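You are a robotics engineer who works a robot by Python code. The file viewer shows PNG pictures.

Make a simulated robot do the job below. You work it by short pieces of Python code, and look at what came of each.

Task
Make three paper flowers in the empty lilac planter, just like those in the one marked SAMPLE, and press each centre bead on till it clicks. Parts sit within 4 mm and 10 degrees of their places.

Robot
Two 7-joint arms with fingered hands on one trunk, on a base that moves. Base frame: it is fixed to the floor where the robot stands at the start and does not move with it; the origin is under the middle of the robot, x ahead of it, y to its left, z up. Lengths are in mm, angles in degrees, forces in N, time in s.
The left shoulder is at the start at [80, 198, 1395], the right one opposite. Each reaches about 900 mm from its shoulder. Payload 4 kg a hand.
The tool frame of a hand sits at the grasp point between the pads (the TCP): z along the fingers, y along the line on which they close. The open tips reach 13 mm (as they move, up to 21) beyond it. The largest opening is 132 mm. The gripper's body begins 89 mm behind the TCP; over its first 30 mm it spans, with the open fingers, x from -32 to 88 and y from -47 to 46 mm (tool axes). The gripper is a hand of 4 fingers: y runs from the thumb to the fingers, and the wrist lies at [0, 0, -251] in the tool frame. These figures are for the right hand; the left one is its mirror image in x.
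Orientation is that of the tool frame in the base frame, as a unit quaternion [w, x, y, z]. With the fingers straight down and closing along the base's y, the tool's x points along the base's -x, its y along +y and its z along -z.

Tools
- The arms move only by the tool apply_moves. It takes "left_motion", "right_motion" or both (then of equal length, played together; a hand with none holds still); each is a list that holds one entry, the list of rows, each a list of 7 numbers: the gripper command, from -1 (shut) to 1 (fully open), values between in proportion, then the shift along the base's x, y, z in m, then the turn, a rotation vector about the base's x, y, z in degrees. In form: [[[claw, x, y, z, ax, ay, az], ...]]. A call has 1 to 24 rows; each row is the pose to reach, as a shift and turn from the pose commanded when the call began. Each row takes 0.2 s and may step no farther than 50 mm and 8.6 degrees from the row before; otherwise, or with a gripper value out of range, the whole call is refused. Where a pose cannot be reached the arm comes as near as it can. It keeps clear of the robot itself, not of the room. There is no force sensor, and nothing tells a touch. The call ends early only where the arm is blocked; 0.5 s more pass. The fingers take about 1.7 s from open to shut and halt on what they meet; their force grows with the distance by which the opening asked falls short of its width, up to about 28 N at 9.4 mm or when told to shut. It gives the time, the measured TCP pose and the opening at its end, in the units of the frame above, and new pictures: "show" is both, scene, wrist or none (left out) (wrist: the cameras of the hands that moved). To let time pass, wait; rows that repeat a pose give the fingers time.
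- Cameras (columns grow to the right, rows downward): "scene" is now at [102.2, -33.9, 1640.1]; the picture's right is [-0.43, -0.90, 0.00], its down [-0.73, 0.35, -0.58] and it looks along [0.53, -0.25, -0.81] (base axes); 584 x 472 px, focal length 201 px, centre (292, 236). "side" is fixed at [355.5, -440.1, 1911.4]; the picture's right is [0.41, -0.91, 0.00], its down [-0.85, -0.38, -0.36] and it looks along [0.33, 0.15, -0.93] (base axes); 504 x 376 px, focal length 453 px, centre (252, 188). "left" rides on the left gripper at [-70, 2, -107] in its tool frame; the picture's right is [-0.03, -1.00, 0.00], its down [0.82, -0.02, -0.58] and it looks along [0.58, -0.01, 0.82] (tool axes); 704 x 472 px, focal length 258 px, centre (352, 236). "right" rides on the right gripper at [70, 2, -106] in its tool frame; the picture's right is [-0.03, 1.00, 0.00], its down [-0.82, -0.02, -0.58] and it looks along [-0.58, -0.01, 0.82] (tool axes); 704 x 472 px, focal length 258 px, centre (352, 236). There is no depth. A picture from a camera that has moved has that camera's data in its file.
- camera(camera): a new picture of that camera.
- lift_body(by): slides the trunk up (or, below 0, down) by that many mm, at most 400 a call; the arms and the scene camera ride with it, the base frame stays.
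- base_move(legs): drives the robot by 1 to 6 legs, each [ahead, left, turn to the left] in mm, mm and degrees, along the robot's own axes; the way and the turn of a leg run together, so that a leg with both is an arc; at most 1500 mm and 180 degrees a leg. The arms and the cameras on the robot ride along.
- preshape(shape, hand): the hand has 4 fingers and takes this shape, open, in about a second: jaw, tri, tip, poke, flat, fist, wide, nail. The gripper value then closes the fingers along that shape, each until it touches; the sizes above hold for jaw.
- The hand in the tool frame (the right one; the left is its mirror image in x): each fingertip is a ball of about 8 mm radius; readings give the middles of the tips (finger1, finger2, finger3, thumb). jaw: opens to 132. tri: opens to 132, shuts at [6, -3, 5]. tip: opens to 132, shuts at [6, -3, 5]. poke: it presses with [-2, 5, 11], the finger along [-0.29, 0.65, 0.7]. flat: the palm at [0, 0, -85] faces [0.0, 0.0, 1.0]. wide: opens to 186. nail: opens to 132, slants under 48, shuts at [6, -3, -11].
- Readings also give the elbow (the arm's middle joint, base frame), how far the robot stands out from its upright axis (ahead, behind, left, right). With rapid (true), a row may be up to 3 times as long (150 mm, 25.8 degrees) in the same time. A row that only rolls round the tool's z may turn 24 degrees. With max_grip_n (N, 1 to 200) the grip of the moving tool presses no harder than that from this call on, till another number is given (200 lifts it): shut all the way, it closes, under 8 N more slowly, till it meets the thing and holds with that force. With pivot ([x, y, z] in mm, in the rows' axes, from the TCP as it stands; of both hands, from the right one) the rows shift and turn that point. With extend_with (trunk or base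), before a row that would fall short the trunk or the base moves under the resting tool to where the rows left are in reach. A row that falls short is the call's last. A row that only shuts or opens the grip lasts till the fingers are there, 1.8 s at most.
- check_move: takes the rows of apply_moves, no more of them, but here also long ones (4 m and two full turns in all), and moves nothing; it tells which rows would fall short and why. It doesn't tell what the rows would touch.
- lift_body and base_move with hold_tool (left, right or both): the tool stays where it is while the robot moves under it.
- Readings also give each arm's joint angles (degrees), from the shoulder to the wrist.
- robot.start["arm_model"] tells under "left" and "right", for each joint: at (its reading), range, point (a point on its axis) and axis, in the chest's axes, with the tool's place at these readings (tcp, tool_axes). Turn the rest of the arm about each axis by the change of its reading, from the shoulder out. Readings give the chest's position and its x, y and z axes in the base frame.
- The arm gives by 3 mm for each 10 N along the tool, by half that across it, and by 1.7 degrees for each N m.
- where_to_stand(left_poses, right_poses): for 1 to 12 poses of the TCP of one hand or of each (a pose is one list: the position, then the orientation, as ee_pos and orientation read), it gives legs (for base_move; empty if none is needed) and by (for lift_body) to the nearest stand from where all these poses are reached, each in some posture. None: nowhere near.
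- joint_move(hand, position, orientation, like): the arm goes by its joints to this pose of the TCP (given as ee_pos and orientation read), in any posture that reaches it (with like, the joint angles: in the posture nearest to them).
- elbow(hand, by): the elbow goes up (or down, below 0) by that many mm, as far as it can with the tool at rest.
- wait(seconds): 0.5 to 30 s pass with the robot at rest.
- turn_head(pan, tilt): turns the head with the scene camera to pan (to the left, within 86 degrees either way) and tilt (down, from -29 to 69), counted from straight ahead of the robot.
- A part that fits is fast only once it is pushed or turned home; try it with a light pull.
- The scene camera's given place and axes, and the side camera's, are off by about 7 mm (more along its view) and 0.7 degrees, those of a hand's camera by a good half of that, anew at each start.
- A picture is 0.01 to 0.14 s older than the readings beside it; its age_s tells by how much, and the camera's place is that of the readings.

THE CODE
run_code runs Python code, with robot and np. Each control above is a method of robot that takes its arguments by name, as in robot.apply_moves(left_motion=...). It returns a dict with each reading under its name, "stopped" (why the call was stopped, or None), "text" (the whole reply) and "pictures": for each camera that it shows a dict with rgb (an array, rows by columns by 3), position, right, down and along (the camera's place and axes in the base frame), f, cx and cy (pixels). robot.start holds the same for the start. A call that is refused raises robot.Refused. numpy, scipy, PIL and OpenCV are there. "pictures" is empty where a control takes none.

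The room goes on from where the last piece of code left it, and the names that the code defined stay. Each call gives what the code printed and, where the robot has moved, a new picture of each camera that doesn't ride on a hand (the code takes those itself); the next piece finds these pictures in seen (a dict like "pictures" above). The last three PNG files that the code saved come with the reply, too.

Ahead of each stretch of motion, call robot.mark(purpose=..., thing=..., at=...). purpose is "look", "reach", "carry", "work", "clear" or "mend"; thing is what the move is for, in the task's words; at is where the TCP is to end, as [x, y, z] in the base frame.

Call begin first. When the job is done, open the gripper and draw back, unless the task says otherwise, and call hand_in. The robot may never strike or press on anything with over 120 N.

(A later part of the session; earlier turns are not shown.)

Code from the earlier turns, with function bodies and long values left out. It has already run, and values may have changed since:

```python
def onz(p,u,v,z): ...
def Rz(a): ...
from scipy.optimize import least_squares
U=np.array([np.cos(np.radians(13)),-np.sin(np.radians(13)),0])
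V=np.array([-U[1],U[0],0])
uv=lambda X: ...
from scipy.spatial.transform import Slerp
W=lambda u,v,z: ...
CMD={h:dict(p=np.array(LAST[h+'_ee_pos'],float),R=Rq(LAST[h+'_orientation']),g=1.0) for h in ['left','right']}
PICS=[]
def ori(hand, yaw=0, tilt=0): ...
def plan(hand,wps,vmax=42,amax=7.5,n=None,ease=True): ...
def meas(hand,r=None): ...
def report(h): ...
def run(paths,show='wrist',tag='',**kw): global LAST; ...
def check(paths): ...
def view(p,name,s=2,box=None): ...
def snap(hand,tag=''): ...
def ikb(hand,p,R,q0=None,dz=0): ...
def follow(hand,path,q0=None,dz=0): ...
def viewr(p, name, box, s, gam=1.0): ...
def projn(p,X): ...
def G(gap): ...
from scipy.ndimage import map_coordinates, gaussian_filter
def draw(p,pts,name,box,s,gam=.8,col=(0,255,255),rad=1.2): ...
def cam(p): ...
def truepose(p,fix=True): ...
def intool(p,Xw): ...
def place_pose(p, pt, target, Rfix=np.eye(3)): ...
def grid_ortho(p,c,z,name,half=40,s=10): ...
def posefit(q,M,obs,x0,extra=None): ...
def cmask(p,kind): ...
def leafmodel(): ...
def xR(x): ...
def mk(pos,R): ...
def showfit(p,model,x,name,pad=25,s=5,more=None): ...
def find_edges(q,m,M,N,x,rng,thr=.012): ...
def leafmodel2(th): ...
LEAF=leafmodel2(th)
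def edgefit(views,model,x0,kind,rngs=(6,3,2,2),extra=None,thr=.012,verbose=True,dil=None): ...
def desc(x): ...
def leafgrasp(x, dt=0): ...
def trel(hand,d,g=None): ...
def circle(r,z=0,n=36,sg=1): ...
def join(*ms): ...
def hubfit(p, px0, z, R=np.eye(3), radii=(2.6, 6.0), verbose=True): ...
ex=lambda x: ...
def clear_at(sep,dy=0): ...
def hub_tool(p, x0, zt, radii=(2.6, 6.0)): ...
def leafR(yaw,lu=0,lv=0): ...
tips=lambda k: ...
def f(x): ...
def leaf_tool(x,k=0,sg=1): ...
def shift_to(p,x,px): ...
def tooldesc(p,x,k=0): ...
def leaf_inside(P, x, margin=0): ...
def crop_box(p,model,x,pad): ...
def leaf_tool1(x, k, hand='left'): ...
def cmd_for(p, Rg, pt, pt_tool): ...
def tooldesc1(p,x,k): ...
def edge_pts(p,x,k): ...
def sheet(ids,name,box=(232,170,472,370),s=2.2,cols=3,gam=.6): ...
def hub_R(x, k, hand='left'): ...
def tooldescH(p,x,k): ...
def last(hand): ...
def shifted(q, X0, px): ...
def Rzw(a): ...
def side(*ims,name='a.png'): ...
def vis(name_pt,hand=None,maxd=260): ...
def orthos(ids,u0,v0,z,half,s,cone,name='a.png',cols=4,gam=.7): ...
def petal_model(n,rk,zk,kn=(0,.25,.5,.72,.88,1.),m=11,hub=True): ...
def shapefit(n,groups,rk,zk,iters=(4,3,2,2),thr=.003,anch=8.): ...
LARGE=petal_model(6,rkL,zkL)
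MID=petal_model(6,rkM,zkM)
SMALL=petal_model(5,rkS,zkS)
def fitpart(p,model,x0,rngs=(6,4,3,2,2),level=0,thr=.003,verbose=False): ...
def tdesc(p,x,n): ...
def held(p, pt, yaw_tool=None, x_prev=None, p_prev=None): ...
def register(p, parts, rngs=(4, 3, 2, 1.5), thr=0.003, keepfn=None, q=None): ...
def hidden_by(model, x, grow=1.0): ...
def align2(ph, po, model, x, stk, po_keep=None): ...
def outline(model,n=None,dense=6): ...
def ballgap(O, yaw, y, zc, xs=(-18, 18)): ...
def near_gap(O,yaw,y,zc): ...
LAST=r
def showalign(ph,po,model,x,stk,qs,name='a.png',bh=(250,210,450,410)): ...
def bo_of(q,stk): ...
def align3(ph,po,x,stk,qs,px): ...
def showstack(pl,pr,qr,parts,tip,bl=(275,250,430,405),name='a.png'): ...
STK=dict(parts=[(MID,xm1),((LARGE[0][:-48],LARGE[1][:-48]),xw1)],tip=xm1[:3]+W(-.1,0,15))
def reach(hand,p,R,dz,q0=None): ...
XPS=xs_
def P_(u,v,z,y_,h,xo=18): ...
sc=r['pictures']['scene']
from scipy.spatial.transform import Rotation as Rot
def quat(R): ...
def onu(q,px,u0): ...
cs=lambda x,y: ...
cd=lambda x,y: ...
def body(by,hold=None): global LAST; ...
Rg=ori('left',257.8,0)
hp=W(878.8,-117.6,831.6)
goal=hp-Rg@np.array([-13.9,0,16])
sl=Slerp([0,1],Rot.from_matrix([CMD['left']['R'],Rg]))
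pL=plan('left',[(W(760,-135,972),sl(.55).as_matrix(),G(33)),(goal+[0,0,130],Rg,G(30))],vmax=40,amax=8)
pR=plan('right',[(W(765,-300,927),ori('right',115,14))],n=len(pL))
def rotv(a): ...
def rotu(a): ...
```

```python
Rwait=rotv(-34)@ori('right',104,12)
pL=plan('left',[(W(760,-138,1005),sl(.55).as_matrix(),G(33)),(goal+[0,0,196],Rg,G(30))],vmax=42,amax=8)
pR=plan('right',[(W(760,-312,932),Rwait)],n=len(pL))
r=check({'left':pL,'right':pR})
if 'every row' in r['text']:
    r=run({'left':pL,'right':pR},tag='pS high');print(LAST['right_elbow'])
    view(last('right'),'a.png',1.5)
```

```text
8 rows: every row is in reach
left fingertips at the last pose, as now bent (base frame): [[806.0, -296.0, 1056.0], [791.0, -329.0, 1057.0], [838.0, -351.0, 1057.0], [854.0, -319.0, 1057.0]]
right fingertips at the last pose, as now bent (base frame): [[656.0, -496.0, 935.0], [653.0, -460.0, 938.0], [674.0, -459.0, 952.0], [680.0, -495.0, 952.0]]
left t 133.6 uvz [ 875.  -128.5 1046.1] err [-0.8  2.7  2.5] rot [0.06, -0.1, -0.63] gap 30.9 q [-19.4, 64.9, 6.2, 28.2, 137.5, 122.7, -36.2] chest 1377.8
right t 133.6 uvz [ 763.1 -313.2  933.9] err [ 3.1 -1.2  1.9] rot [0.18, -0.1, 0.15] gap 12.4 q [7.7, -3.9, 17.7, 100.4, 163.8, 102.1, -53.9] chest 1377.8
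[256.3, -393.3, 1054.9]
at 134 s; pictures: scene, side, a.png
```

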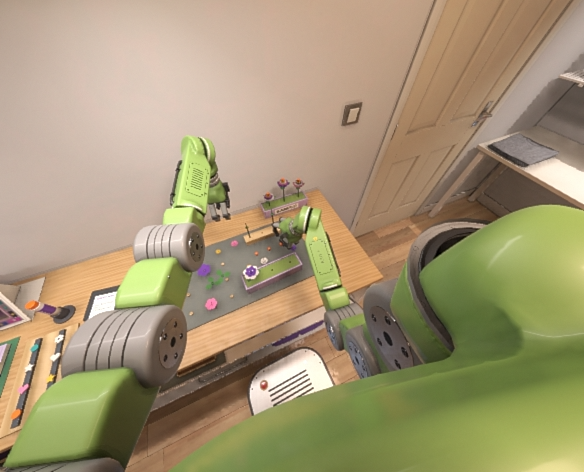

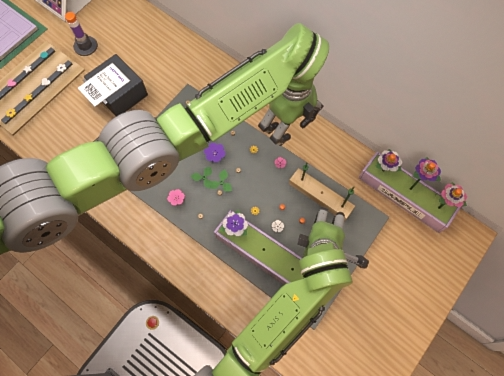

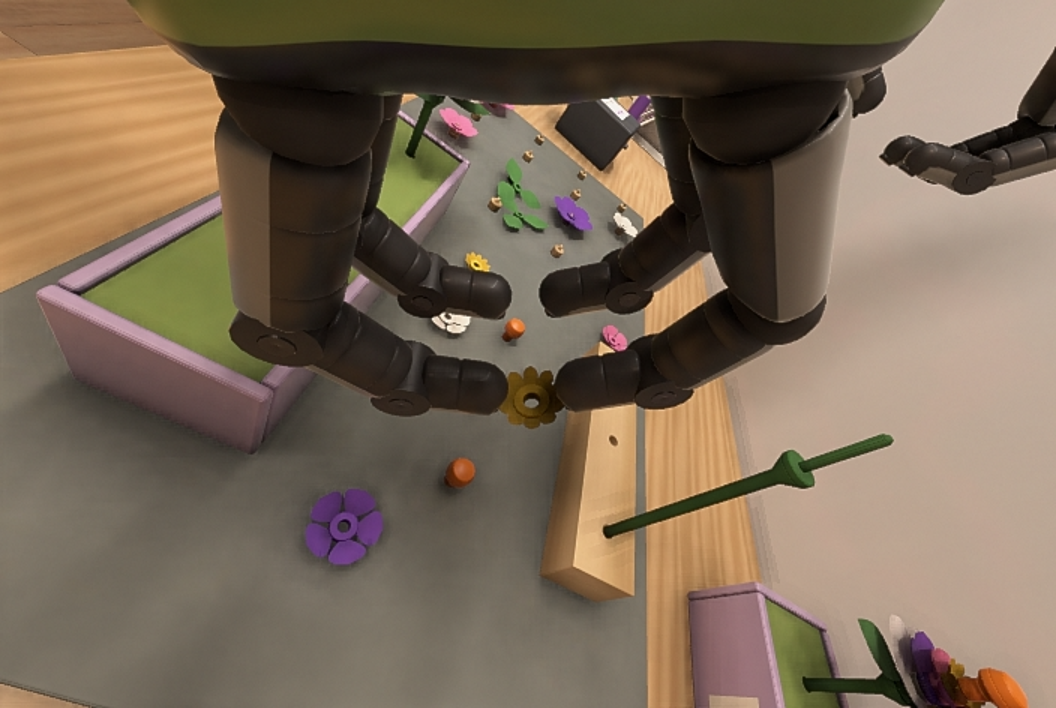

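```python
pl=last('left');xp=fitpart(pl,SMALL,XPS,level=2);print(tdesc(pl,xp,5))
z0=LAST['chest position'][2];pz=meas('left')[0][2]
r=robot.lift_body(by=-192,hold_tool='right');LAST=r;dz=r['chest position'][2]-z0
CMD['left']['p']=CMD['left']['p']+[0,0,dz]
print(r['text']);report('left');report('right')
pl=snap('left','pS hover');view(pl,'a.png',1.5)
```

```text
tool [-12.0, -2.2, 212.2] tilt x,y [-1.4, 0.4] petal from tool x 1.3 | hub [ 880.3 -117.1  832.8] lean u,v [-0.3, 1.6] yaw -176.1
time_s: 137.0
left_ee_pos: [822.4, -322.7, 855.7]
left_orientation: [0.001, -0.531, 0.847, 0.0]
left_finger_gap: 30.9
left_shape: nail
left_fingertips: [[-17.9, 22.2, -11.7], [17.6, 23.6, -10.3], [18.1, -23.8, -10.5], [-17.9, -23.4, -11.5]]
left_joint angles: [-19.4, 68.3, -3.7, 35.0, 137.0, 123.5, -36.7]
left_elbow: [561.3, -156.4, 1091.5]
right_ee_pos: [671.8, -475.9, 936.8]
right_orientation: [-0.224, 0.704, -0.65, 0.176]
right_finger_gap: 12.4
right_shape: nail
right_fingertips: [[18.0, 14.1, -10.1], [-17.5, 12.5, -10.4], [-18.7, -11.4, -12.1], [17.4, -15.1, -10.5]]
right_joint angles: [7.8, 5.6, 33.6, 105.6, 134.2, 151.3, -76.5]
right_elbow: [339.7, -423.1, 921.1]
trunk travel left (down, up): [-599.0, 241.0]
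robot x, y, heading: [163.4, -162.4, -12.3]
stands out: [754.0, 275.0, 283.0, 315.0]
chest position: [166.9, -163.7, 1193.8]
chest axes: [[0.9762, -0.2169, -0.0031], [0.2169, 0.9762, 0.0008], [0.0028, -0.0014, 1.0]]
head pan, tilt: [-25.2, 54.2]
left t 137.0 uvz [ 873.9 -129.4  855.7] err [-1.9  1.8 -3.9] rot [0.06, -0.1, -0.63] gap 30.9 q [-19.4, 68.3, -3.7, 35.0, 137.0, 123.5, -36.7] chest 1193.8
right t 137.0 uvz [ 761.6 -312.6  936.8] err [ 1.6 -0.6  4.8] rot [0.21, -0.12, 0.08] gap 12.4 q [7.8, 5.6, 33.6, 105.6, 134.2, 151.3, -76.5] chest 1193.8
at 137 s; pictures: scene, side, a.png
```

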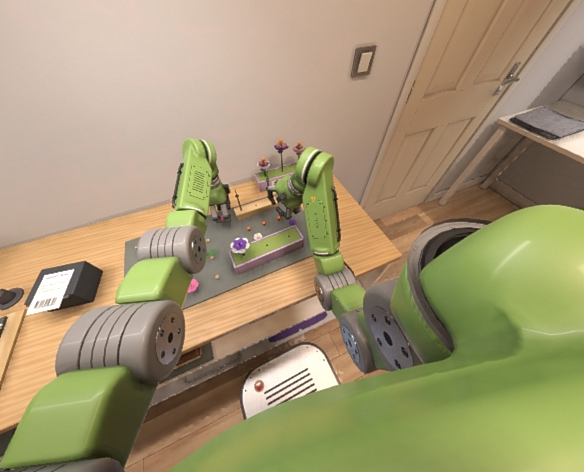

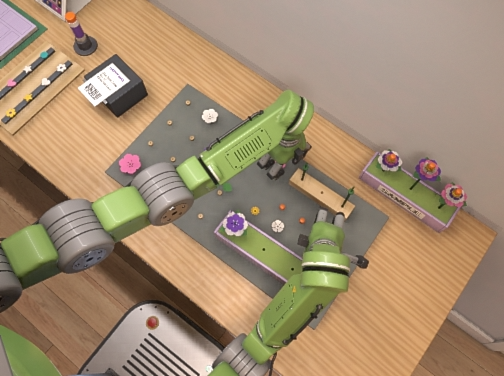

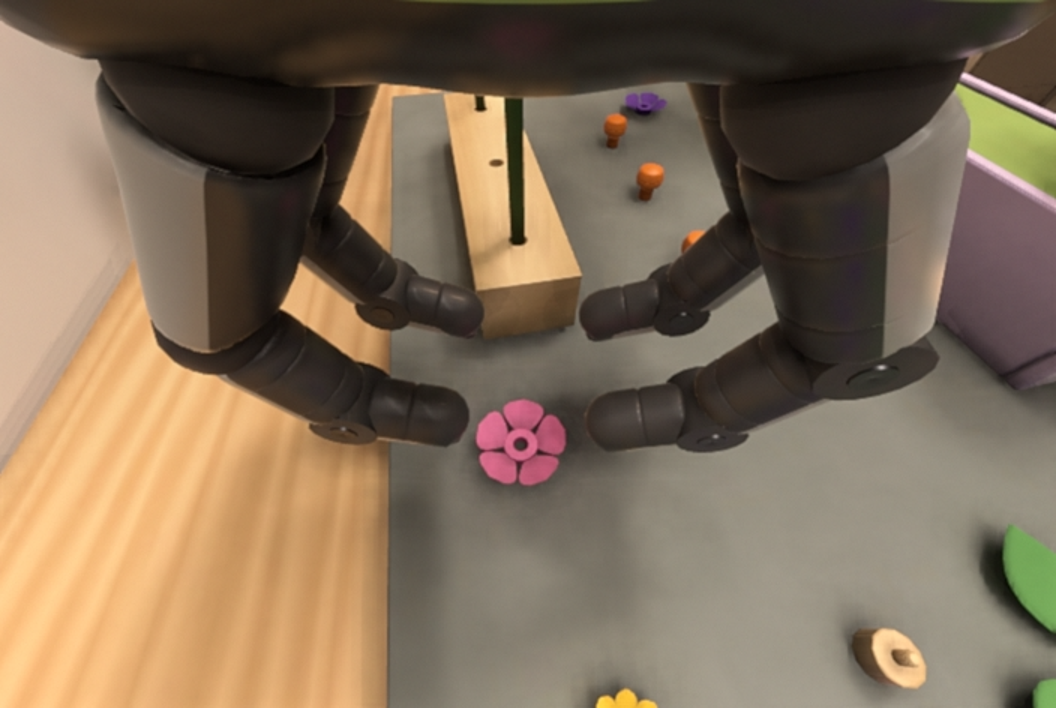

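```python
CMD['left']['p'][2]=853.3;pl['cp']=CMD['left']['p'].copy()
xp=fitpart(pl,SMALL,xp,level=1);print(tdesc(pl,xp,5))
T15=lambda x,y:(704-x/1.5,472-y/1.5)
for a in((476,287),(581,275)): print('rack corner',np.round(intool(pl,onz(cam(pl),*T15(*a),858)),1))
OS=outline(SMALL)
for dx in(3.5,4.5,5.5):
    print(dx,[(y,round(np.linalg.norm(OS-np.array([-dx,y,9.5]),axis=1).min()-7.8,1)) for y in(22,20,19,18,17,16)])
d=intool(pl,xp[:3])-np.array([-14.0,0.1,0.0]);print(d)
check({'left':[trel('left',d*.5),trel('left',d+[0,0,2])]})
showfit(pl,SMALL,xp,'a.png',pad=45,s=6)
```

```text
tool [-11.8, -2.4, 23.1] tilt x,y [-0.9, 0.1] petal from tool x 2.5 | hub [ 879.3 -118.3  830.6] lean u,v [-0.2, 1.0] yaw -177.3
rack corner [ 36.3 -20.1  -4.2]
rack corner [43.3 18.1 -4.4]
3.5 [(22, np.float64(2.2)), (20, np.float64(0.8)), (19, np.float64(0.3)), (18, np.float64(-0.2)), (17, np.float64(-0.5)), (16, np.float64(-0.8))]
4.5 [(22, np.float64(2.4)), (20, np.float64(1.1)), (19, np.float64(0.6)), (18, np.float64(0.1)), (17, np.float64(-0.2)), (16, np.float64(-0.5))]
5.5 [(22, np.float64(2.8)), (20, np.float64(1.5)), (19, np.float64(1.0)), (18, np.float64(0.5)), (17, np.float64(0.1)), (16, np.float64(-0.3))]
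[ 2.2 -2.5 23.1]
2 rows: every row is in reach
left fingertips at the last pose, as now bent (base frame): [[812.0, -300.0, 840.0], [796.0, -332.0, 840.0], [838.0, -352.0, 840.0], [853.0, -319.0, 840.0]]
at 137 s; pictures: scene, side, a.png
```

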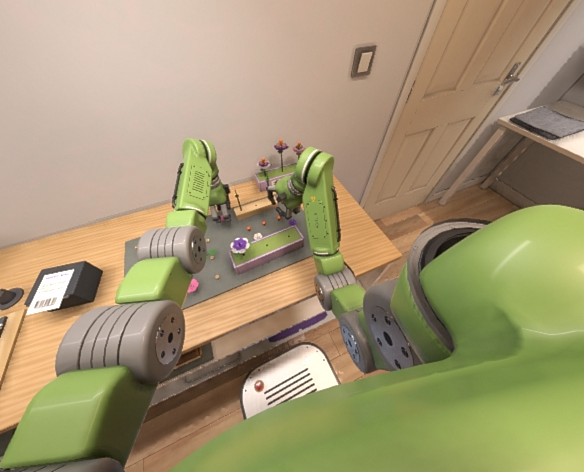

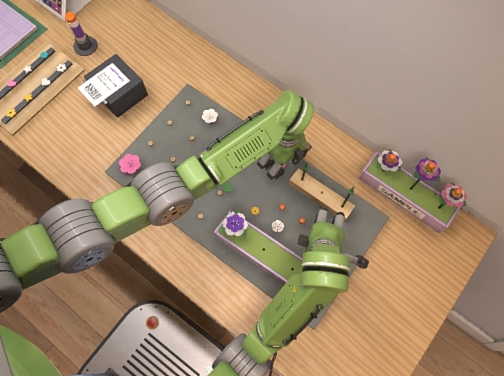

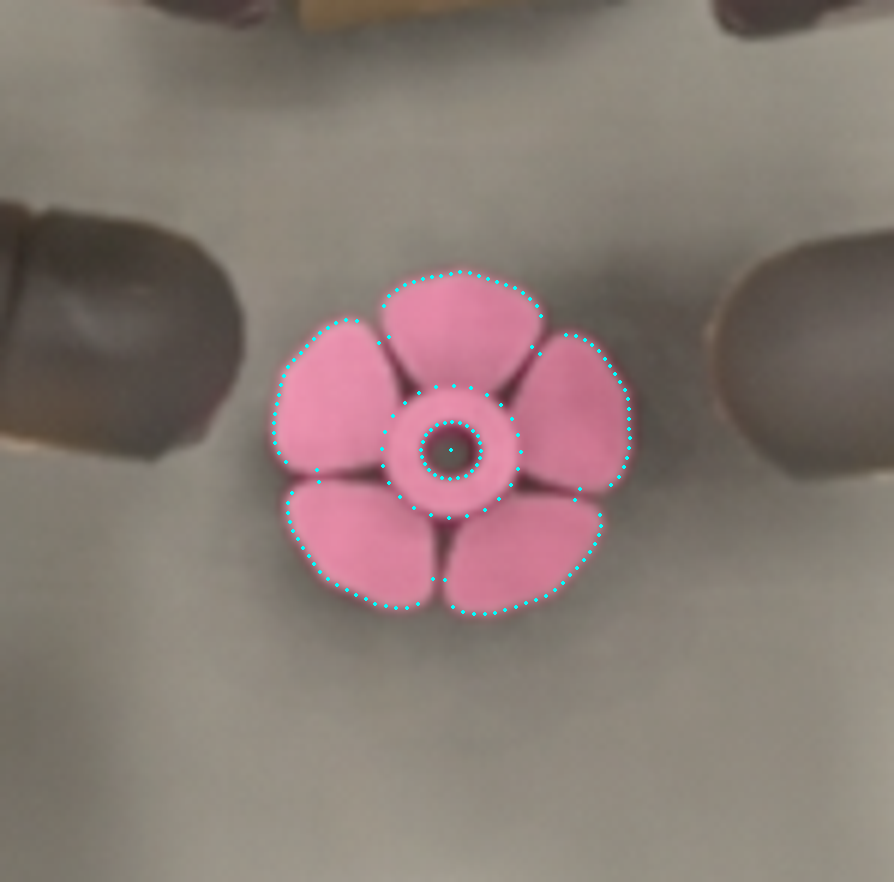

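```python
def aim(p,x,pt_tool,dyaw=0,hand='left'):
    # command that puts the part's origin at pt_tool, with the tool turned by dyaw about its own z
    tp,Rt=truepose(p);return cmd_for(p,Rt@Rz(dyaw),x[:3],pt_tool)
pg,Rc=aim(pl,xp,(-13.8,0.1,0.3),2.5)
c=CMD['left']
path=[(pg+[0,0,12],Rc,G(29)),(pg+[0,0,3],Rc,G(28)),(pg,Rc,G(28))]
r=run({'left':path},tag='pS down')
pl=last('left');xp=fitpart(pl,SMALL,xp,level=1);print(tdesc(pl,xp,5),LAST['left_fingertips'])
showfit(pl,SMALL,xp,'a.png',pad=30,s=6)
```

```text
left t 137.9 uvz [ 875.1 -130.5  831. ] err [-2.4  3.   0.5] rot [-0.15, -0.21, -0.61] gap 27.6 q [-19.7, 71.2, -7.4, 30.5, 141.7, 115.2, -34.3] chest 1194.0
tool [-14.6, 0.6, 0.1] tilt x,y [-1.0, 0.2] petal from tool x -0.3 | hub [ 878.6 -116.5  831.2] lean u,v [-0.1, 1.0] yaw -177.0 [[-18.1, 21.4, -10.7], [17.3, 21.2, -10.8], [17.7, -20.7, -11.2], [-17.1, -21.8, -10.2]]
at 138 s; pictures: scene, side, a.png
```

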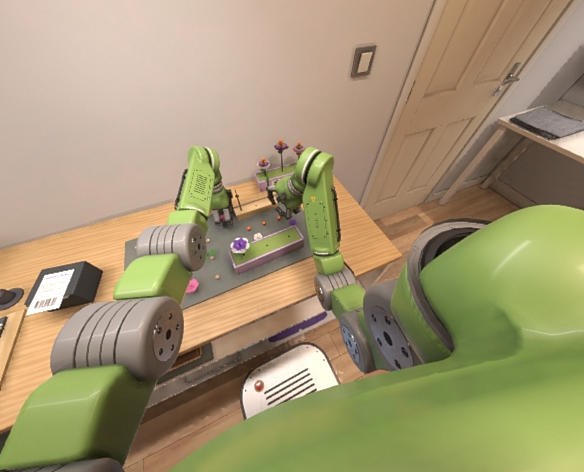

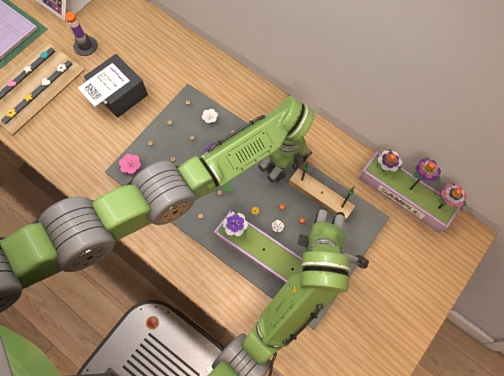

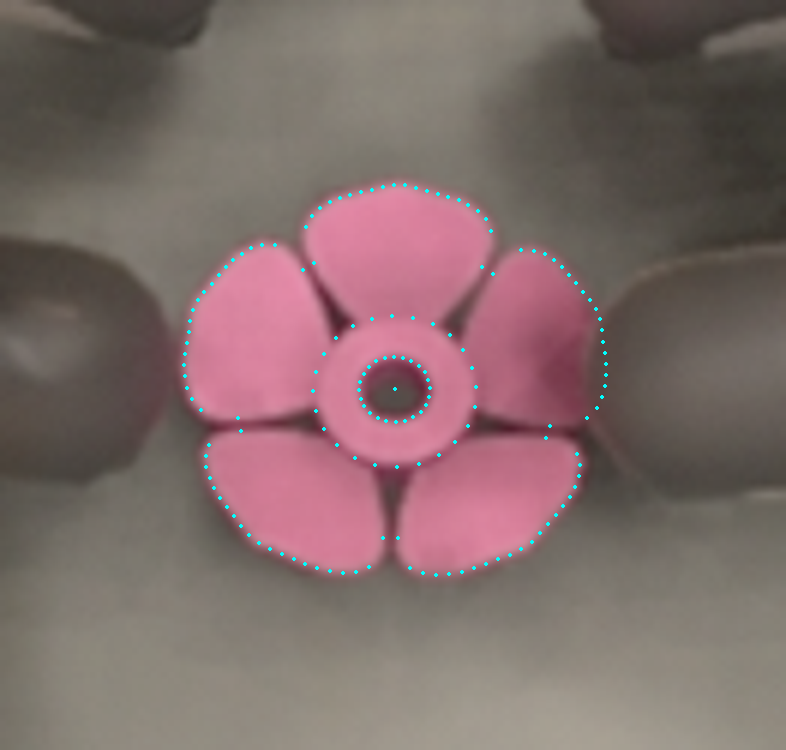

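```python
e=(-0.9,1.0,0.7)
r=run({'left':[trel('left',e),trel('left',e,G(12)),trel('left',e,G(12)),trel('left',e,G(12)),trel('left',e,G(12)),trel('left',e,G(12)),trel('left',e,G(12))]},tag='pS close',max_grip_n=1.6)
pl=last('left');xp=fitpart(pl,SMALL,xp);print(tdesc(pl,xp,5),LAST['left_fingertips'])
showfit(pl,SMALL,xp,'a.png',pad=30,s=6)
```

```text
left t 139.8 uvz [ 874.9 -130.7  831.9] err [-1.8  1.7  2.1] rot [-0.15, -0.21, -0.45] gap 17.2 q [-19.6, 70.3, -6.9, 31.5, 141.3, 116.0, -34.8] chest 1194.0
tool [-11.5, -0.6, -0.2] tilt x,y [-7.8, -0.0] petal from tool x -0.5 | hub [ 879.1 -118.8  830.9] lean u,v [1.9, 7.5] yaw -176.8 [[-17.7, 17.0, -10.0], [17.7, 15.2, -10.8], [18.6, -14.5, -11.1], [-18.4, -18.5, -10.3]]
at 140 s; pictures: scene, side, a.png
```

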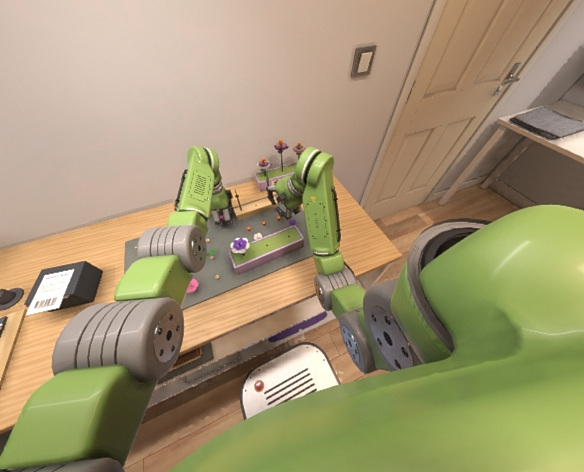

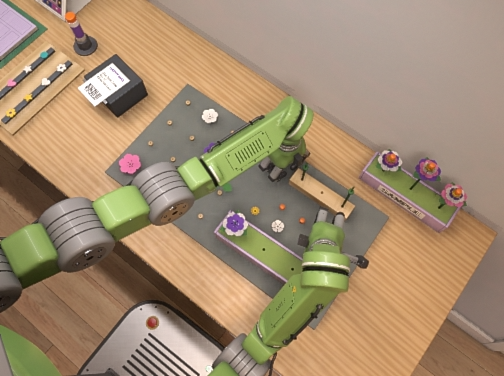

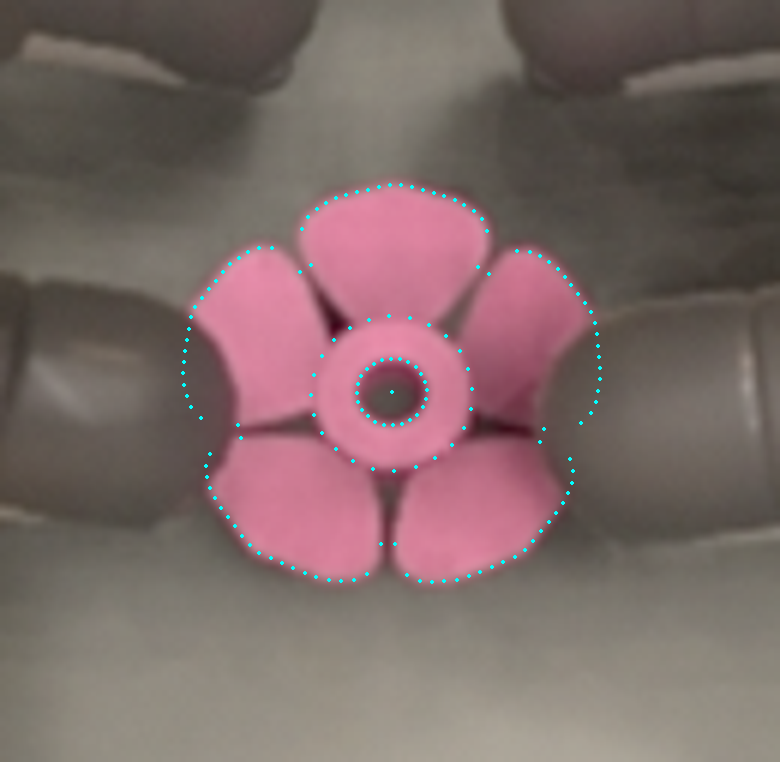

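```python
robot.mark(purpose='carry',thing='small pink layer',at=W(646,-153,940).tolist())
pprev=pl;r=run({'left':[trel('left',(0,0,-z)) for z in (1,2.5,4.5,6)]},tag='pS lift')
pa=last('left');xa=fitpart(pa,SMALL,held(pa,None,x_prev=xp,p_prev=pprev));print(tdesc(pa,xa,5),LAST['left_fingertips'])
r=run({'left':[trel('left',(0,0,-z)) for z in (.5,1,1.5,2)]},tag='pS lift2')
pl=last('left');xp=fitpart(pl,SMALL,held(pl,None,x_prev=xa,p_prev=pa));print(tdesc(pl,xp,5),LAST['left_fingertips'])
side(viewr(pa,None,(290,215,415,330),6,.7),viewr(pl,None,(290,215,415,330),6,.7))
```

```text
left t 140.9 uvz [ 874.7 -130.2  837.1] err [-2.   2.2  1.3] rot [-0.15, -0.21, -0.45] gap 17.2 q [-19.6, 69.8, -6.2, 32.3, 140.4, 117.6, -35.6] chest 1194.0
tool [-11.7, -0.6, -0.5] tilt x,y [-7.6, -0.4] petal from tool x -0.4 | hub [ 878.3 -120.3  836.1] lean u,v [2.1, 7.2] yaw -176.8 [[-17.7, 17.0, -10.0], [17.7, 15.2, -10.8], [18.6, -14.5, -11.1], [-18.4, -18.5, -10.3]]
left t 141.7 uvz [ 874.9 -129.2  838.7] err [-1.8  3.2  0.9] rot [-0.15, -0.21, -0.45] gap 17.2 q [-19.5, 68.9, -5.4, 33.5, 139.6, 119.0, -36.5] chest 1194.0
tool [-11.7, -0.6, -0.5] tilt x,y [-7.6, -0.2] petal from tool x -0.5 | hub [ 878.2 -117.7  838.3] lean u,v [2.0, 7.3] yaw -176.7 [[-17.7, 17.0, -10.0], [17.7, 15.2, -10.8], [18.6, -14.5, -11.1], [-18.4, -18.5, -10.3]]
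at 142 s; pictures: scene, side, a.png
```

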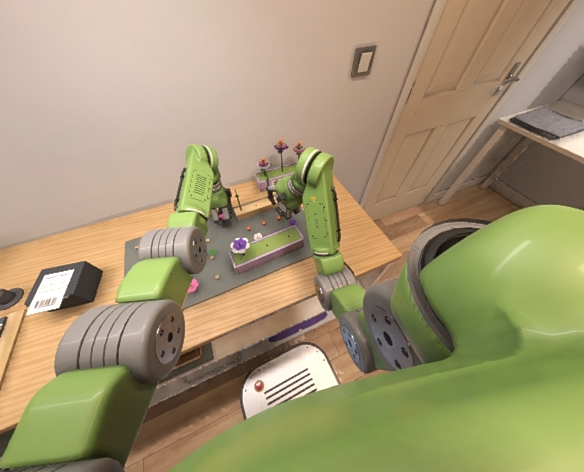

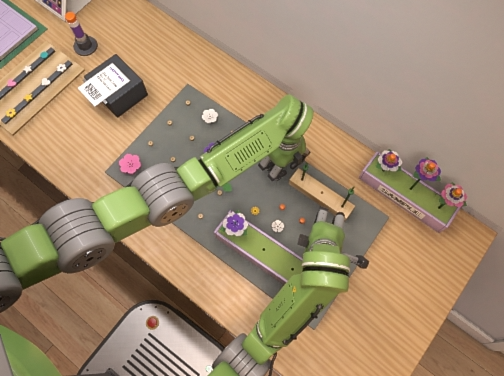

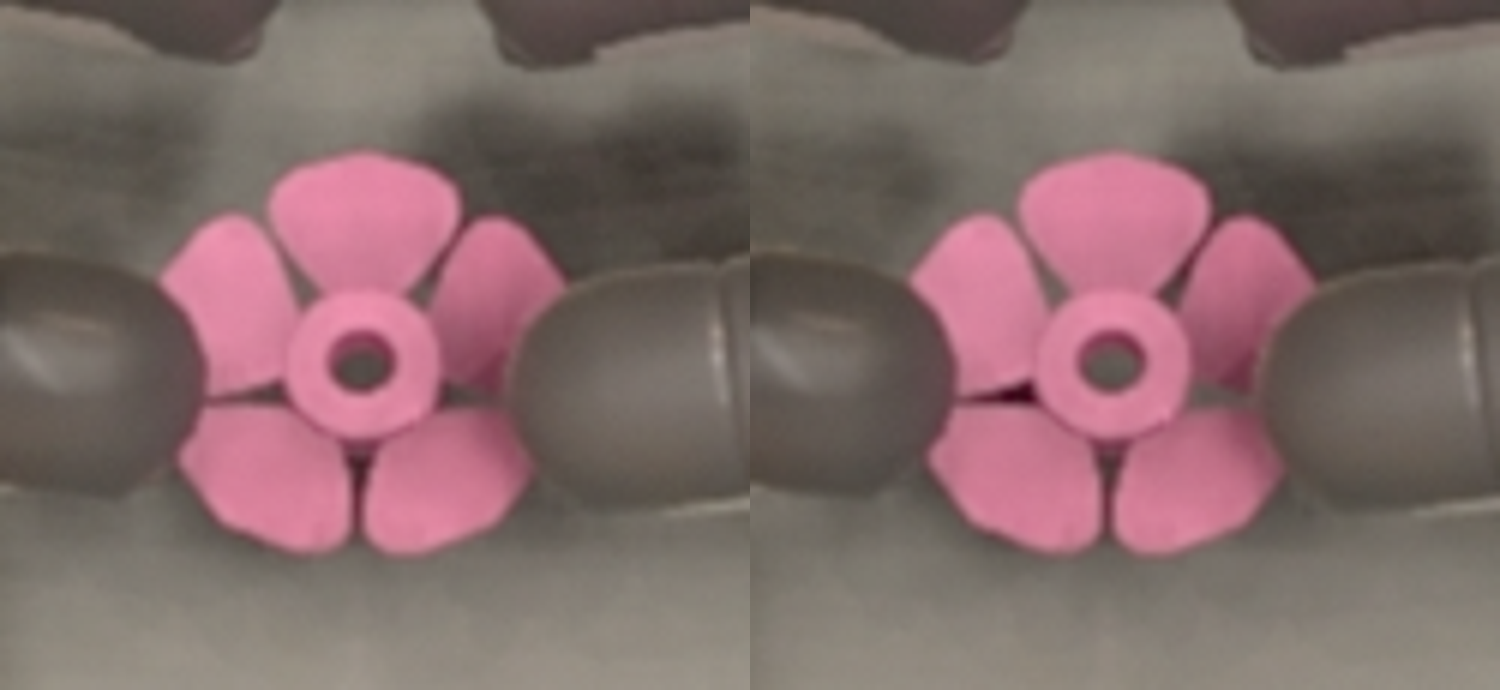

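```python
for n,m in [('LEAF',LEAF),('LARGE',LARGE),('MID',MID),('SMALL',SMALL)]:
    r=np.hypot(*m[0][:,:2].T);k=r>6.5
    print(n,'r',r[k].min().round(1),r.max().round(1),'z',m[0][k,2].min().round(1),m[0][:,2].max().round(1), 'z at rmax',m[0][r.argmax(),2].round(1))
print(tdesc(pl,xp,5), pl['i'])
for m,x in STK['parts']: print(desc(x))
print(uv(STK['tip']))
side(showfit(pl,SMALL,xp,None,pad=60,s=4))
```

```text
LEAF r 8.0 35.0 z -2.7 -1.3 z at rmax -1.3
LARGE r 23.9 29.2 z 2.2 3.6 z at rmax 3.6
MID r 18.5 22.2 z 2.5 3.8 z at rmax 3.8
SMALL r 11.6 15.6 z 1.2 3.3 z at rmax 3.3
tool [-11.7, -0.6, -0.5] tilt x,y [-7.6, -0.2] petal from tool x -0.5 | hub [ 878.2 -117.7  838.3] lean u,v [2.0, 7.3] yaw -176.7 125
hub [ 654.2 -146.1  933. ] lean u,v [0.1, 0.6] yaw 92.0
hub [ 653.9 -146.1  928.7] lean u,v [0.0, 0.0] yaw 1.8
[ 654.1 -146.1  948. ]
at 142 s; pictures: a.png
```

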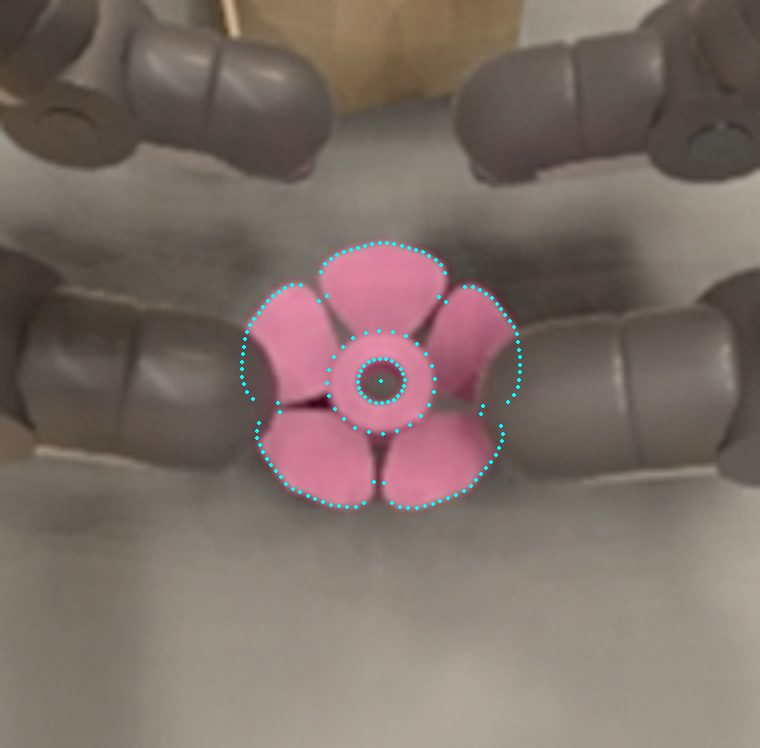

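```python
Rfix=leafR(145.85)@xR(xp).T
pc,Rc=place_pose(pl,xp[:3],W(656,-147.5,961),Rfix)
print(uv(pc))
robot.mark(purpose='carry',thing='small pink petal layer to the first stem',at=[float(a) for a in pc])
e0=meas('left')[0]-CMD['left']['p']
r=body(195,'right')
print(r['text'][:200]);print(uv(e0))
```

```text
[ 648.6 -157.6  959. ]
left t 145.7 uvz [ 874.8 -130.7 1033.7] err [-1.9  1.7  0.9] rot [-0.15, -0.21, -0.45] gap 17.2 q [-19.5, 65.9, 3.4, 27.0, 140.2, 118.1, -36.0] chest 1383.3
right t 145.7 uvz [ 760.9 -312.5  933.9] err [ 0.9 -0.5  1.9] rot [0.23, -0.1, -0.0] gap 12.4 q [7.8, -2.0, 13.3, 102.2, 164.3, 101.2, -53.7] chest 1383.3
trunk moved 189.3 None
time_s: 145.7
left_ee_pos: [823.0, -324.1, 1033.7]
left_orientation: [0.001, -0.514, 0.858, -0.002]
left_finger_gap: 17.2
left_shape: nail
left_fingertips: [[-17.7, 17.0, -10.0], [17.7, 15.2, -10.8], 
[-1.8  3.2  0.9]
at 146 s; pictures: scene, side
```

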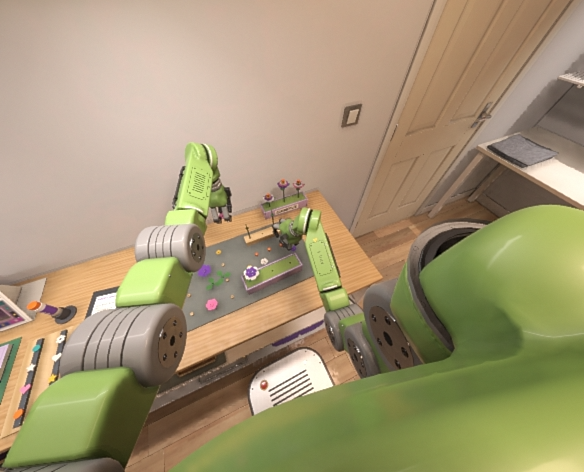

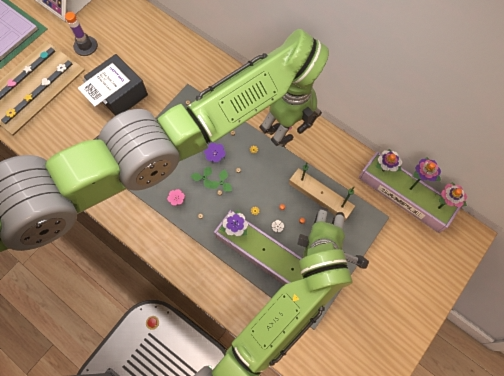

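```python
pl_=plan('left',[(W(700,-150,985),Rc),(pc,Rc)],vmax=36,amax=6)
pr_=plan('right',[(W(676,-305,948),ori('right',95,14))],n=len(pl_))
N=max(len(pl_),len(pr_));print(len(pl_),len(pr_))
r=check({'left':pl_,'right':pr_})
if 'short' not in r['text'] or 'no row' in r['text'].lower(): pass
```

```text
10 10
10 rows: every row is in reach
left fingertips at the last pose, as now bent (base frame): [[604.0, -275.0, 972.0], [572.0, -291.0, 968.0], [584.0, -319.0, 968.0], [619.0, -307.0, 972.0]]
right fingertips at the last pose, as now bent (base frame): [[575.0, -468.0, 956.0], [581.0, -434.0, 966.0], [605.0, -437.0, 967.0], [604.0, -472.0, 957.0]]
at 146 s; pictures: scene, side
```

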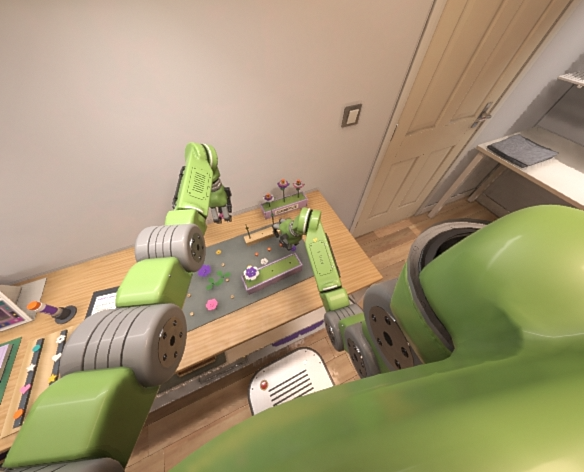

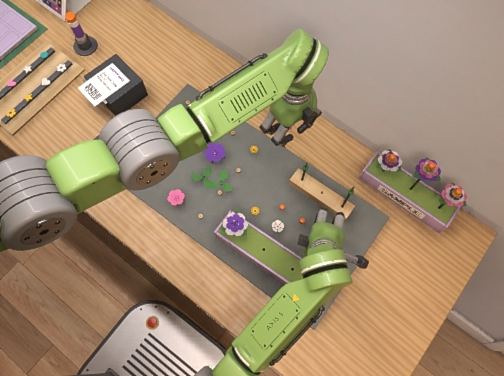

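```python
r=run({'left':pl_,'right':pr_},tag='pinkS hover')
ph=last('left');po=last('right')
x=fitpart(ph,SMALL,held(ph,None,x_prev=xp,p_prev=pl),rngs=(3,2,2),level=1,verbose=True);print(tdesc(ph,x,5))
tip,qs=align2(ph,po,SMALL,x,STK)
showalign(ph,po,SMALL,x,STK,qs)
```

```text
left t 148.7 uvz [ 647.5 -156.5  959.9] err [-1.1  1.1  0.9] rot [0.06, -0.14, -0.16] gap 17.1 q [-36.7, -5.1, 51.8, 66.2, 115.8, 143.1, -75.4] chest 1381.2
right t 148.7 uvz [ 677.9 -305.   950. ] err [ 1.9 -0.   2. ] rot [0.17, -0.01, -0.01] gap 12.4 q [7.3, -2.4, 35.9, 82.8, 120.5, 164.8, -79.7] chest 1381.2
fit n [137] med 0.21 hub [ 657.1 -150.   962.3] lean u,v [1.4, 1.1] yaw 146.2
tool [-11.2, -0.8, -0.5] tilt x,y [-9.4, -0.0] petal from tool x -0.5 | hub [ 657.1 -150.   962.3] lean u,v [1.4, 1.1] yaw 146.2
  reg left [-0.66, 0.6] inl 98 / 179
  reg right [1.99, -3.43] inl 175 / 312
  reg right [4.73, 1.82] inl 39 / 158
tip [ 653.6 -145.6  952.7] [2.4, 2.4] hub [ 657.1 -150.   962.3] tip-hub [-3.5  4.4 -9.6]
at 149 s; pictures: scene, side, a.png
```

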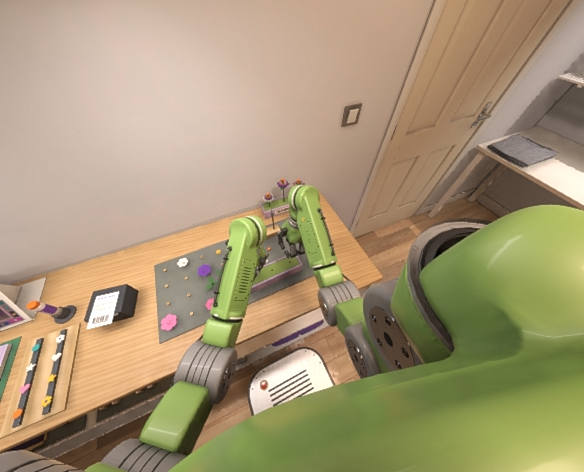

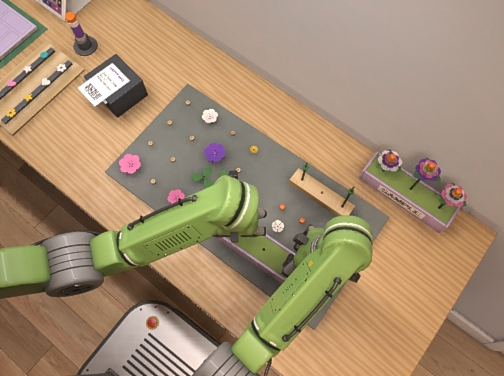

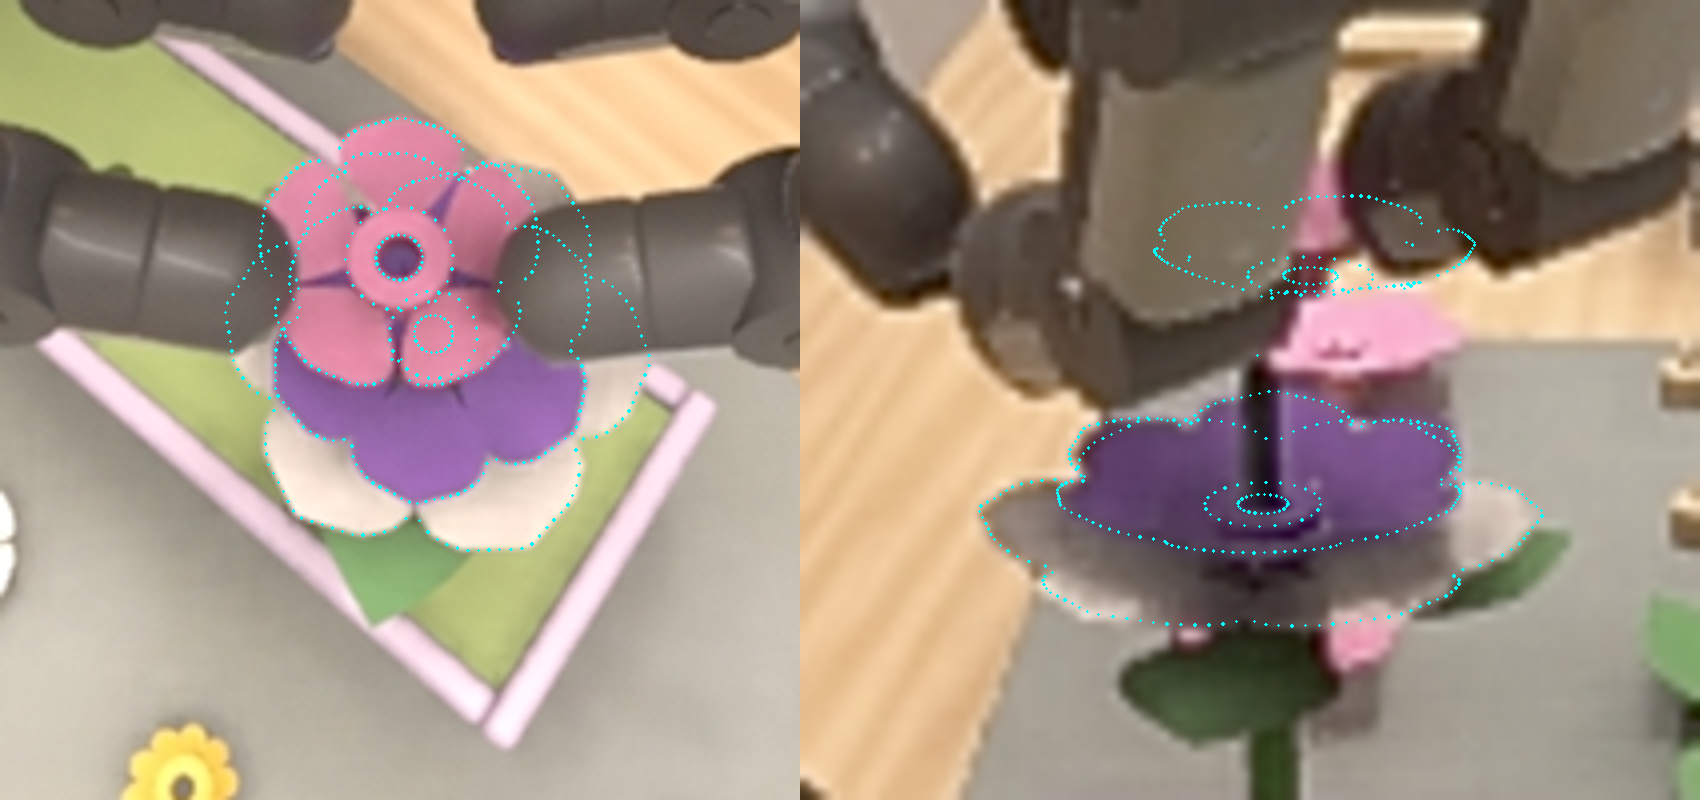

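```python
def stackfit(p,stk,model=None,x=None,rngs=(4,3,2,1.5),thr=.003,zfix=None,maskfn=None):
    # 3D shift of the stack as seen in picture p; returns the tip in that picture's frame
    q=cam(p);img=gaussian_filter(p['rgb'].astype(float),(.5,.5,0))/255
    Ms=[];Ns=[];above=[] if model is None else [(model,x)]
    for m,x_ in stk['parts']:
        M=m[0]@xR(x_).T+x_[:3];N=m[1]@xR(x_).T;k=np.ones(len(M),bool)
        for ma,xa in above: k&=hidden_by(ma,xa,1.5)(M,q)
        if maskfn is not None: k&=maskfn(projn(q,M))
        Ms.append(M[k]);Ns.append(N[k]);above.append((m,x_))
    M=np.vstack(Ms);N=np.vstack(Ns);s=np.zeros(3)
    for rng in rngs:
        ok,e_,n=find_edges(q,img,M,N,np.r_[s,0,0,0],rng,thr)
        f=lambda v:np.r_[((projn(q,M+v)-e_)*n).sum(1)[ok],0 if zfix is None else 30*(stk['tip'][2]+v[2]-zfix)]
        r_=least_squares(f,s,loss='cauchy',f_scale=.35);s=r_.x
    t=stk['tip']+s
    print('  stack',p['hand'],'tip',np.round(uv(t),2).tolist(),'inl',int((np.abs(r_.fun)<.5).sum()),'/',len(M),'' if x is None else f'tip-hub {np.round(uv(t-x[:3]),2).tolist()}')
    return t
t=stackfit(ph,STK,SMALL,x)
for z in(948,949,950): stackfit(ph,STK,SMALL,x,zfix=z)
for p in PICS[-16:]: print(p['i'],p['hand'],p['tag'],uv(p['tp']))
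```

```text
stack left tip [655.04, -146.22, 949.89] inl 112 / 177 tip-hub [-2.03, 3.78, -12.42]
  stack left tip [654.94, -146.34, 948.0] inl 96 / 177 tip-hub [-2.13, 3.67, -14.31]
  stack left tip [655.03, -146.23, 949.82] inl 112 / 177 tip-hub [-2.04, 3.78, -12.49]
  stack left tip [655.05, -146.22, 950.0] inl 110 / 177 tip-hub [-2.02, 3.79, -12.31]
112 left pM wait [778.8 -49.5 845.5]
113 left pM over [ 638.1 -155.   961.9]
114 right pM over [ 678.2 -305.8  950.3]
115 left pM enter [ 640.2 -158.2  948.6]
116 right  [ 678.3 -305.8  950.2]
117 left pM released [ 639.  -157.1  964.6]
118 right pM released [ 678.2 -305.8  950.2]
119 right pS high [ 763.1 -313.2  933.9]
120 left pS high [ 875.  -128.5 1046.1]
121 left pS hover [ 873.9 -129.4  855.7]
122 left pS down [ 875.1 -130.5  831. ]
123 left pS close [ 874.9 -130.7  831.9]
124 left pS lift [ 874.7 -130.2  837.1]
125 left pS lift2 [ 874.9 -129.2  838.7]
126 right pinkS hover [ 677.9 -305.   950. ]
127 left pinkS hover [ 647.5 -156.5  959.9]
at 149 s; pictures: none, as the robot has not moved
```

```python
def step(hand,d,n=2,g=None,tag='',hold=0,**kw):
    c=CMD[hand];p_=plan(hand,[(c['p']+d,c['R'],c['g'] if g is None else g)],n=n,ease=False)
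    return run({hand:p_+[p_[-1]]*hold},tag=tag,**kw)
tg=W(654.9,-146.35,949.5)
robot.mark(purpose='carry',thing='small pink petal layer onto the first stem',at=[float(a) for a in CMD['left']['p']+tg-x[:3]+[0,0,-8]])
step('left',tg+[0,0,5.5]-x[:3],n=2,tag='pinkS over')
ph2=last('left');x2=fitpart(ph2,SMALL,held(ph2,None,x_prev=x,p_prev=ph),rngs=(3,2,2),level=1,verbose=True);print(tdesc(ph2,x2,5))
t=stackfit(ph2,STK,SMALL,x2)
po=snap('right')
c=np.array([704,472])-projn(cam(ph2),x2[:3])
pin=circle(1.85,n=16)[0]+t
side(viewr(ph2,None,(int(c[0])-30,int(c[1])-30,int(c[0])+30,int(c[1])+30),10,.7),draw(ph2,projn(cam(ph2),pin),None,(int(c[0])-30,int(c[1])-30,int(c[0])+30,int(c[1])+30),10,.7),viewr(po,None,bo_of(qs[1],STK),8,.7))
```

```text
left t 149.4 uvz [ 645.6 -153.1  952.6] err [-0.8  0.8  1. ] rot [0.06, -0.14, -0.16] gap 17.1 q [-36.5, -6.0, 51.0, 67.4, 116.7, 142.0, -74.7] chest 1381.2
fit n [136] med 0.25 hub [ 654.2 -145.7  954.3] lean u,v [1.4, 1.0] yaw 146.5
tool [-11.3, -0.8, -0.8] tilt x,y [-9.5, -0.1] petal from tool x -0.7 | hub [ 654.2 -145.7  954.3] lean u,v [1.4, 1.0] yaw 146.5
  stack left tip [654.79, -145.94, 948.09] inl 111 / 204 tip-hub [0.58, -0.24, -6.16]
at 149 s; pictures: scene, side, a.png
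```

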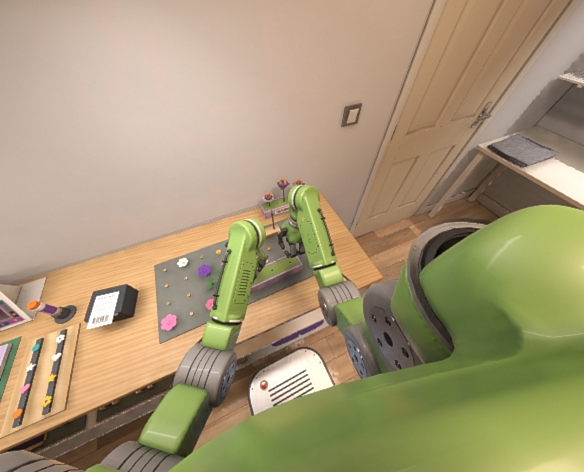

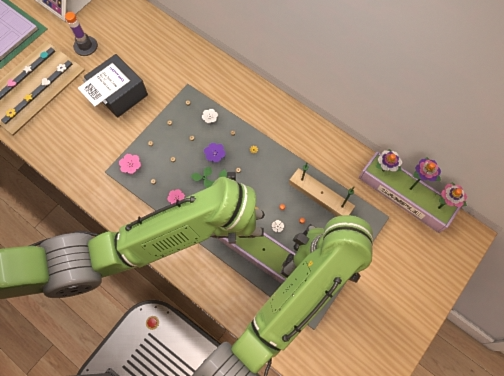

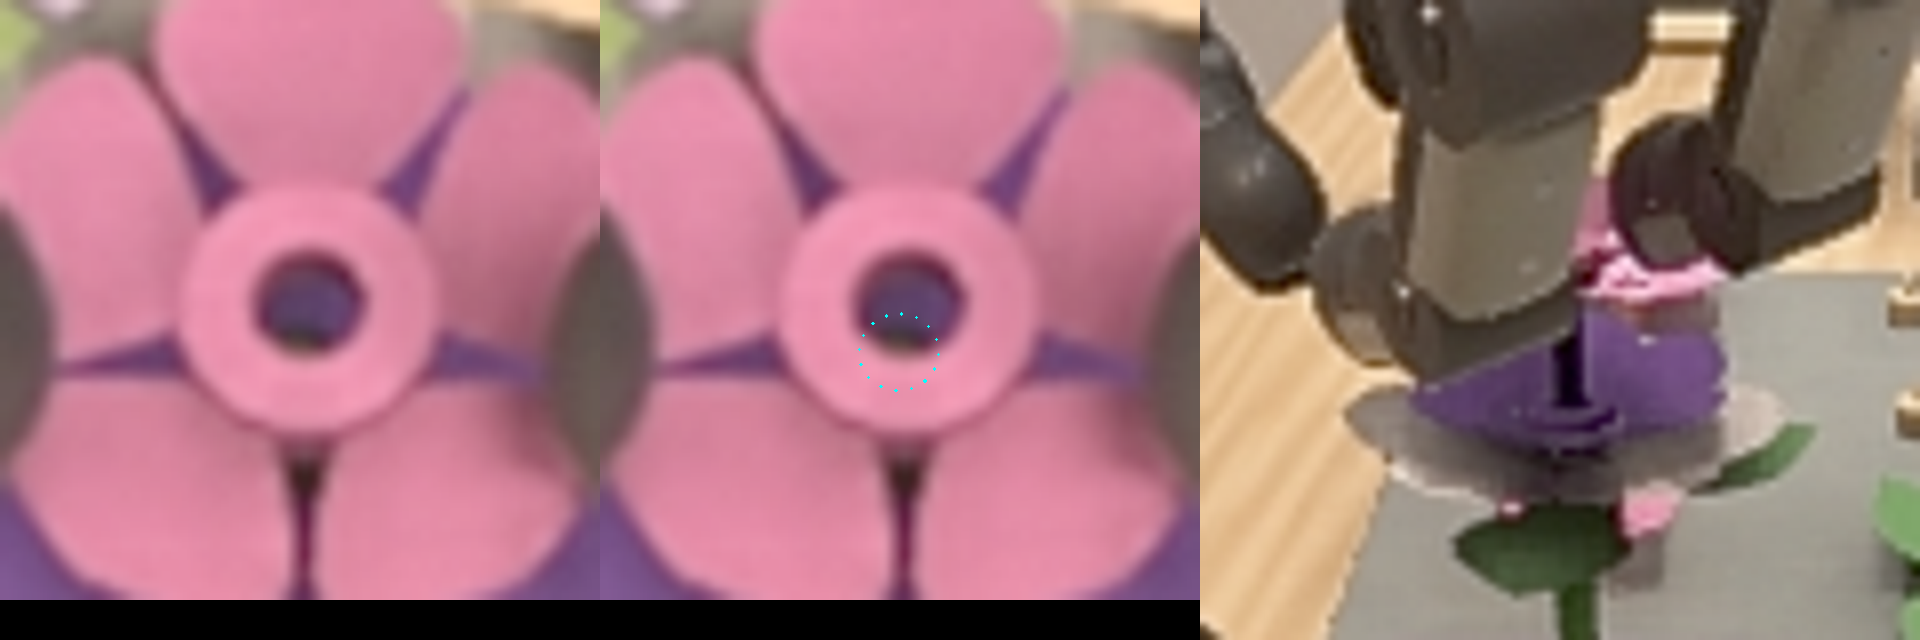

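```python
c=CMD['left'];d=W(0.7,-0.1,0)
run({'left':[(c['p']+d+[0,0,-1.2],c['R'],c['g']),(c['p']+d+[0,0,-4],c['R'],c['g']),(c['p']+d+[0,0,-7.5],c['R'],c['g'])]},tag='pinkS enter')
ph3=last('left');x3=fitpart(ph3,SMALL,held(ph3,None,x_prev=x2,p_prev=ph2),rngs=(3,2,2),level=1,verbose=True);print(tdesc(ph3,x3,5))
t=stackfit(ph3,STK,SMALL,x3)
po=snap('right')
def hubview(p,X0,t=None,half=30,s=10):
    c=np.array([704,472])-projn(cam(p),X0);b=(int(c[0])-half,int(c[1])-half,int(c[0])+half,int(c[1])+half)
    return viewr(p,None,b,s,.7) if t is None else draw(p,projn(cam(p),circle(1.85,n=16)[0]+t),None,b,s,.7)
side(hubview(ph3,x3[:3],t,50,7),viewr(po,None,bo_of(qs[1],STK),8,.7))
```

```text
left t 150.4 uvz [ 646.4 -152.1  946. ] err [-0.7  1.9  1.9] rot [0.02, 0.09, -0.15] gap 17.1 q [-36.4, -5.4, 49.2, 67.7, 118.1, 140.2, -73.4] chest 1381.2
fit n [136] med 0.21 hub [ 655.6 -145.1  947.5] lean u,v [1.6, 1.1] yaw 146.3
tool [-11.3, -0.8, -0.8] tilt x,y [-9.5, -0.2] petal from tool x -0.6 | hub [ 655.6 -145.1  947.5] lean u,v [1.6, 1.1] yaw 146.3
  stack left tip [654.88, -145.6, 948.97] inl 134 / 240 tip-hub [-0.76, -0.53, 1.43]
at 150 s; pictures: scene, side, a.png
```

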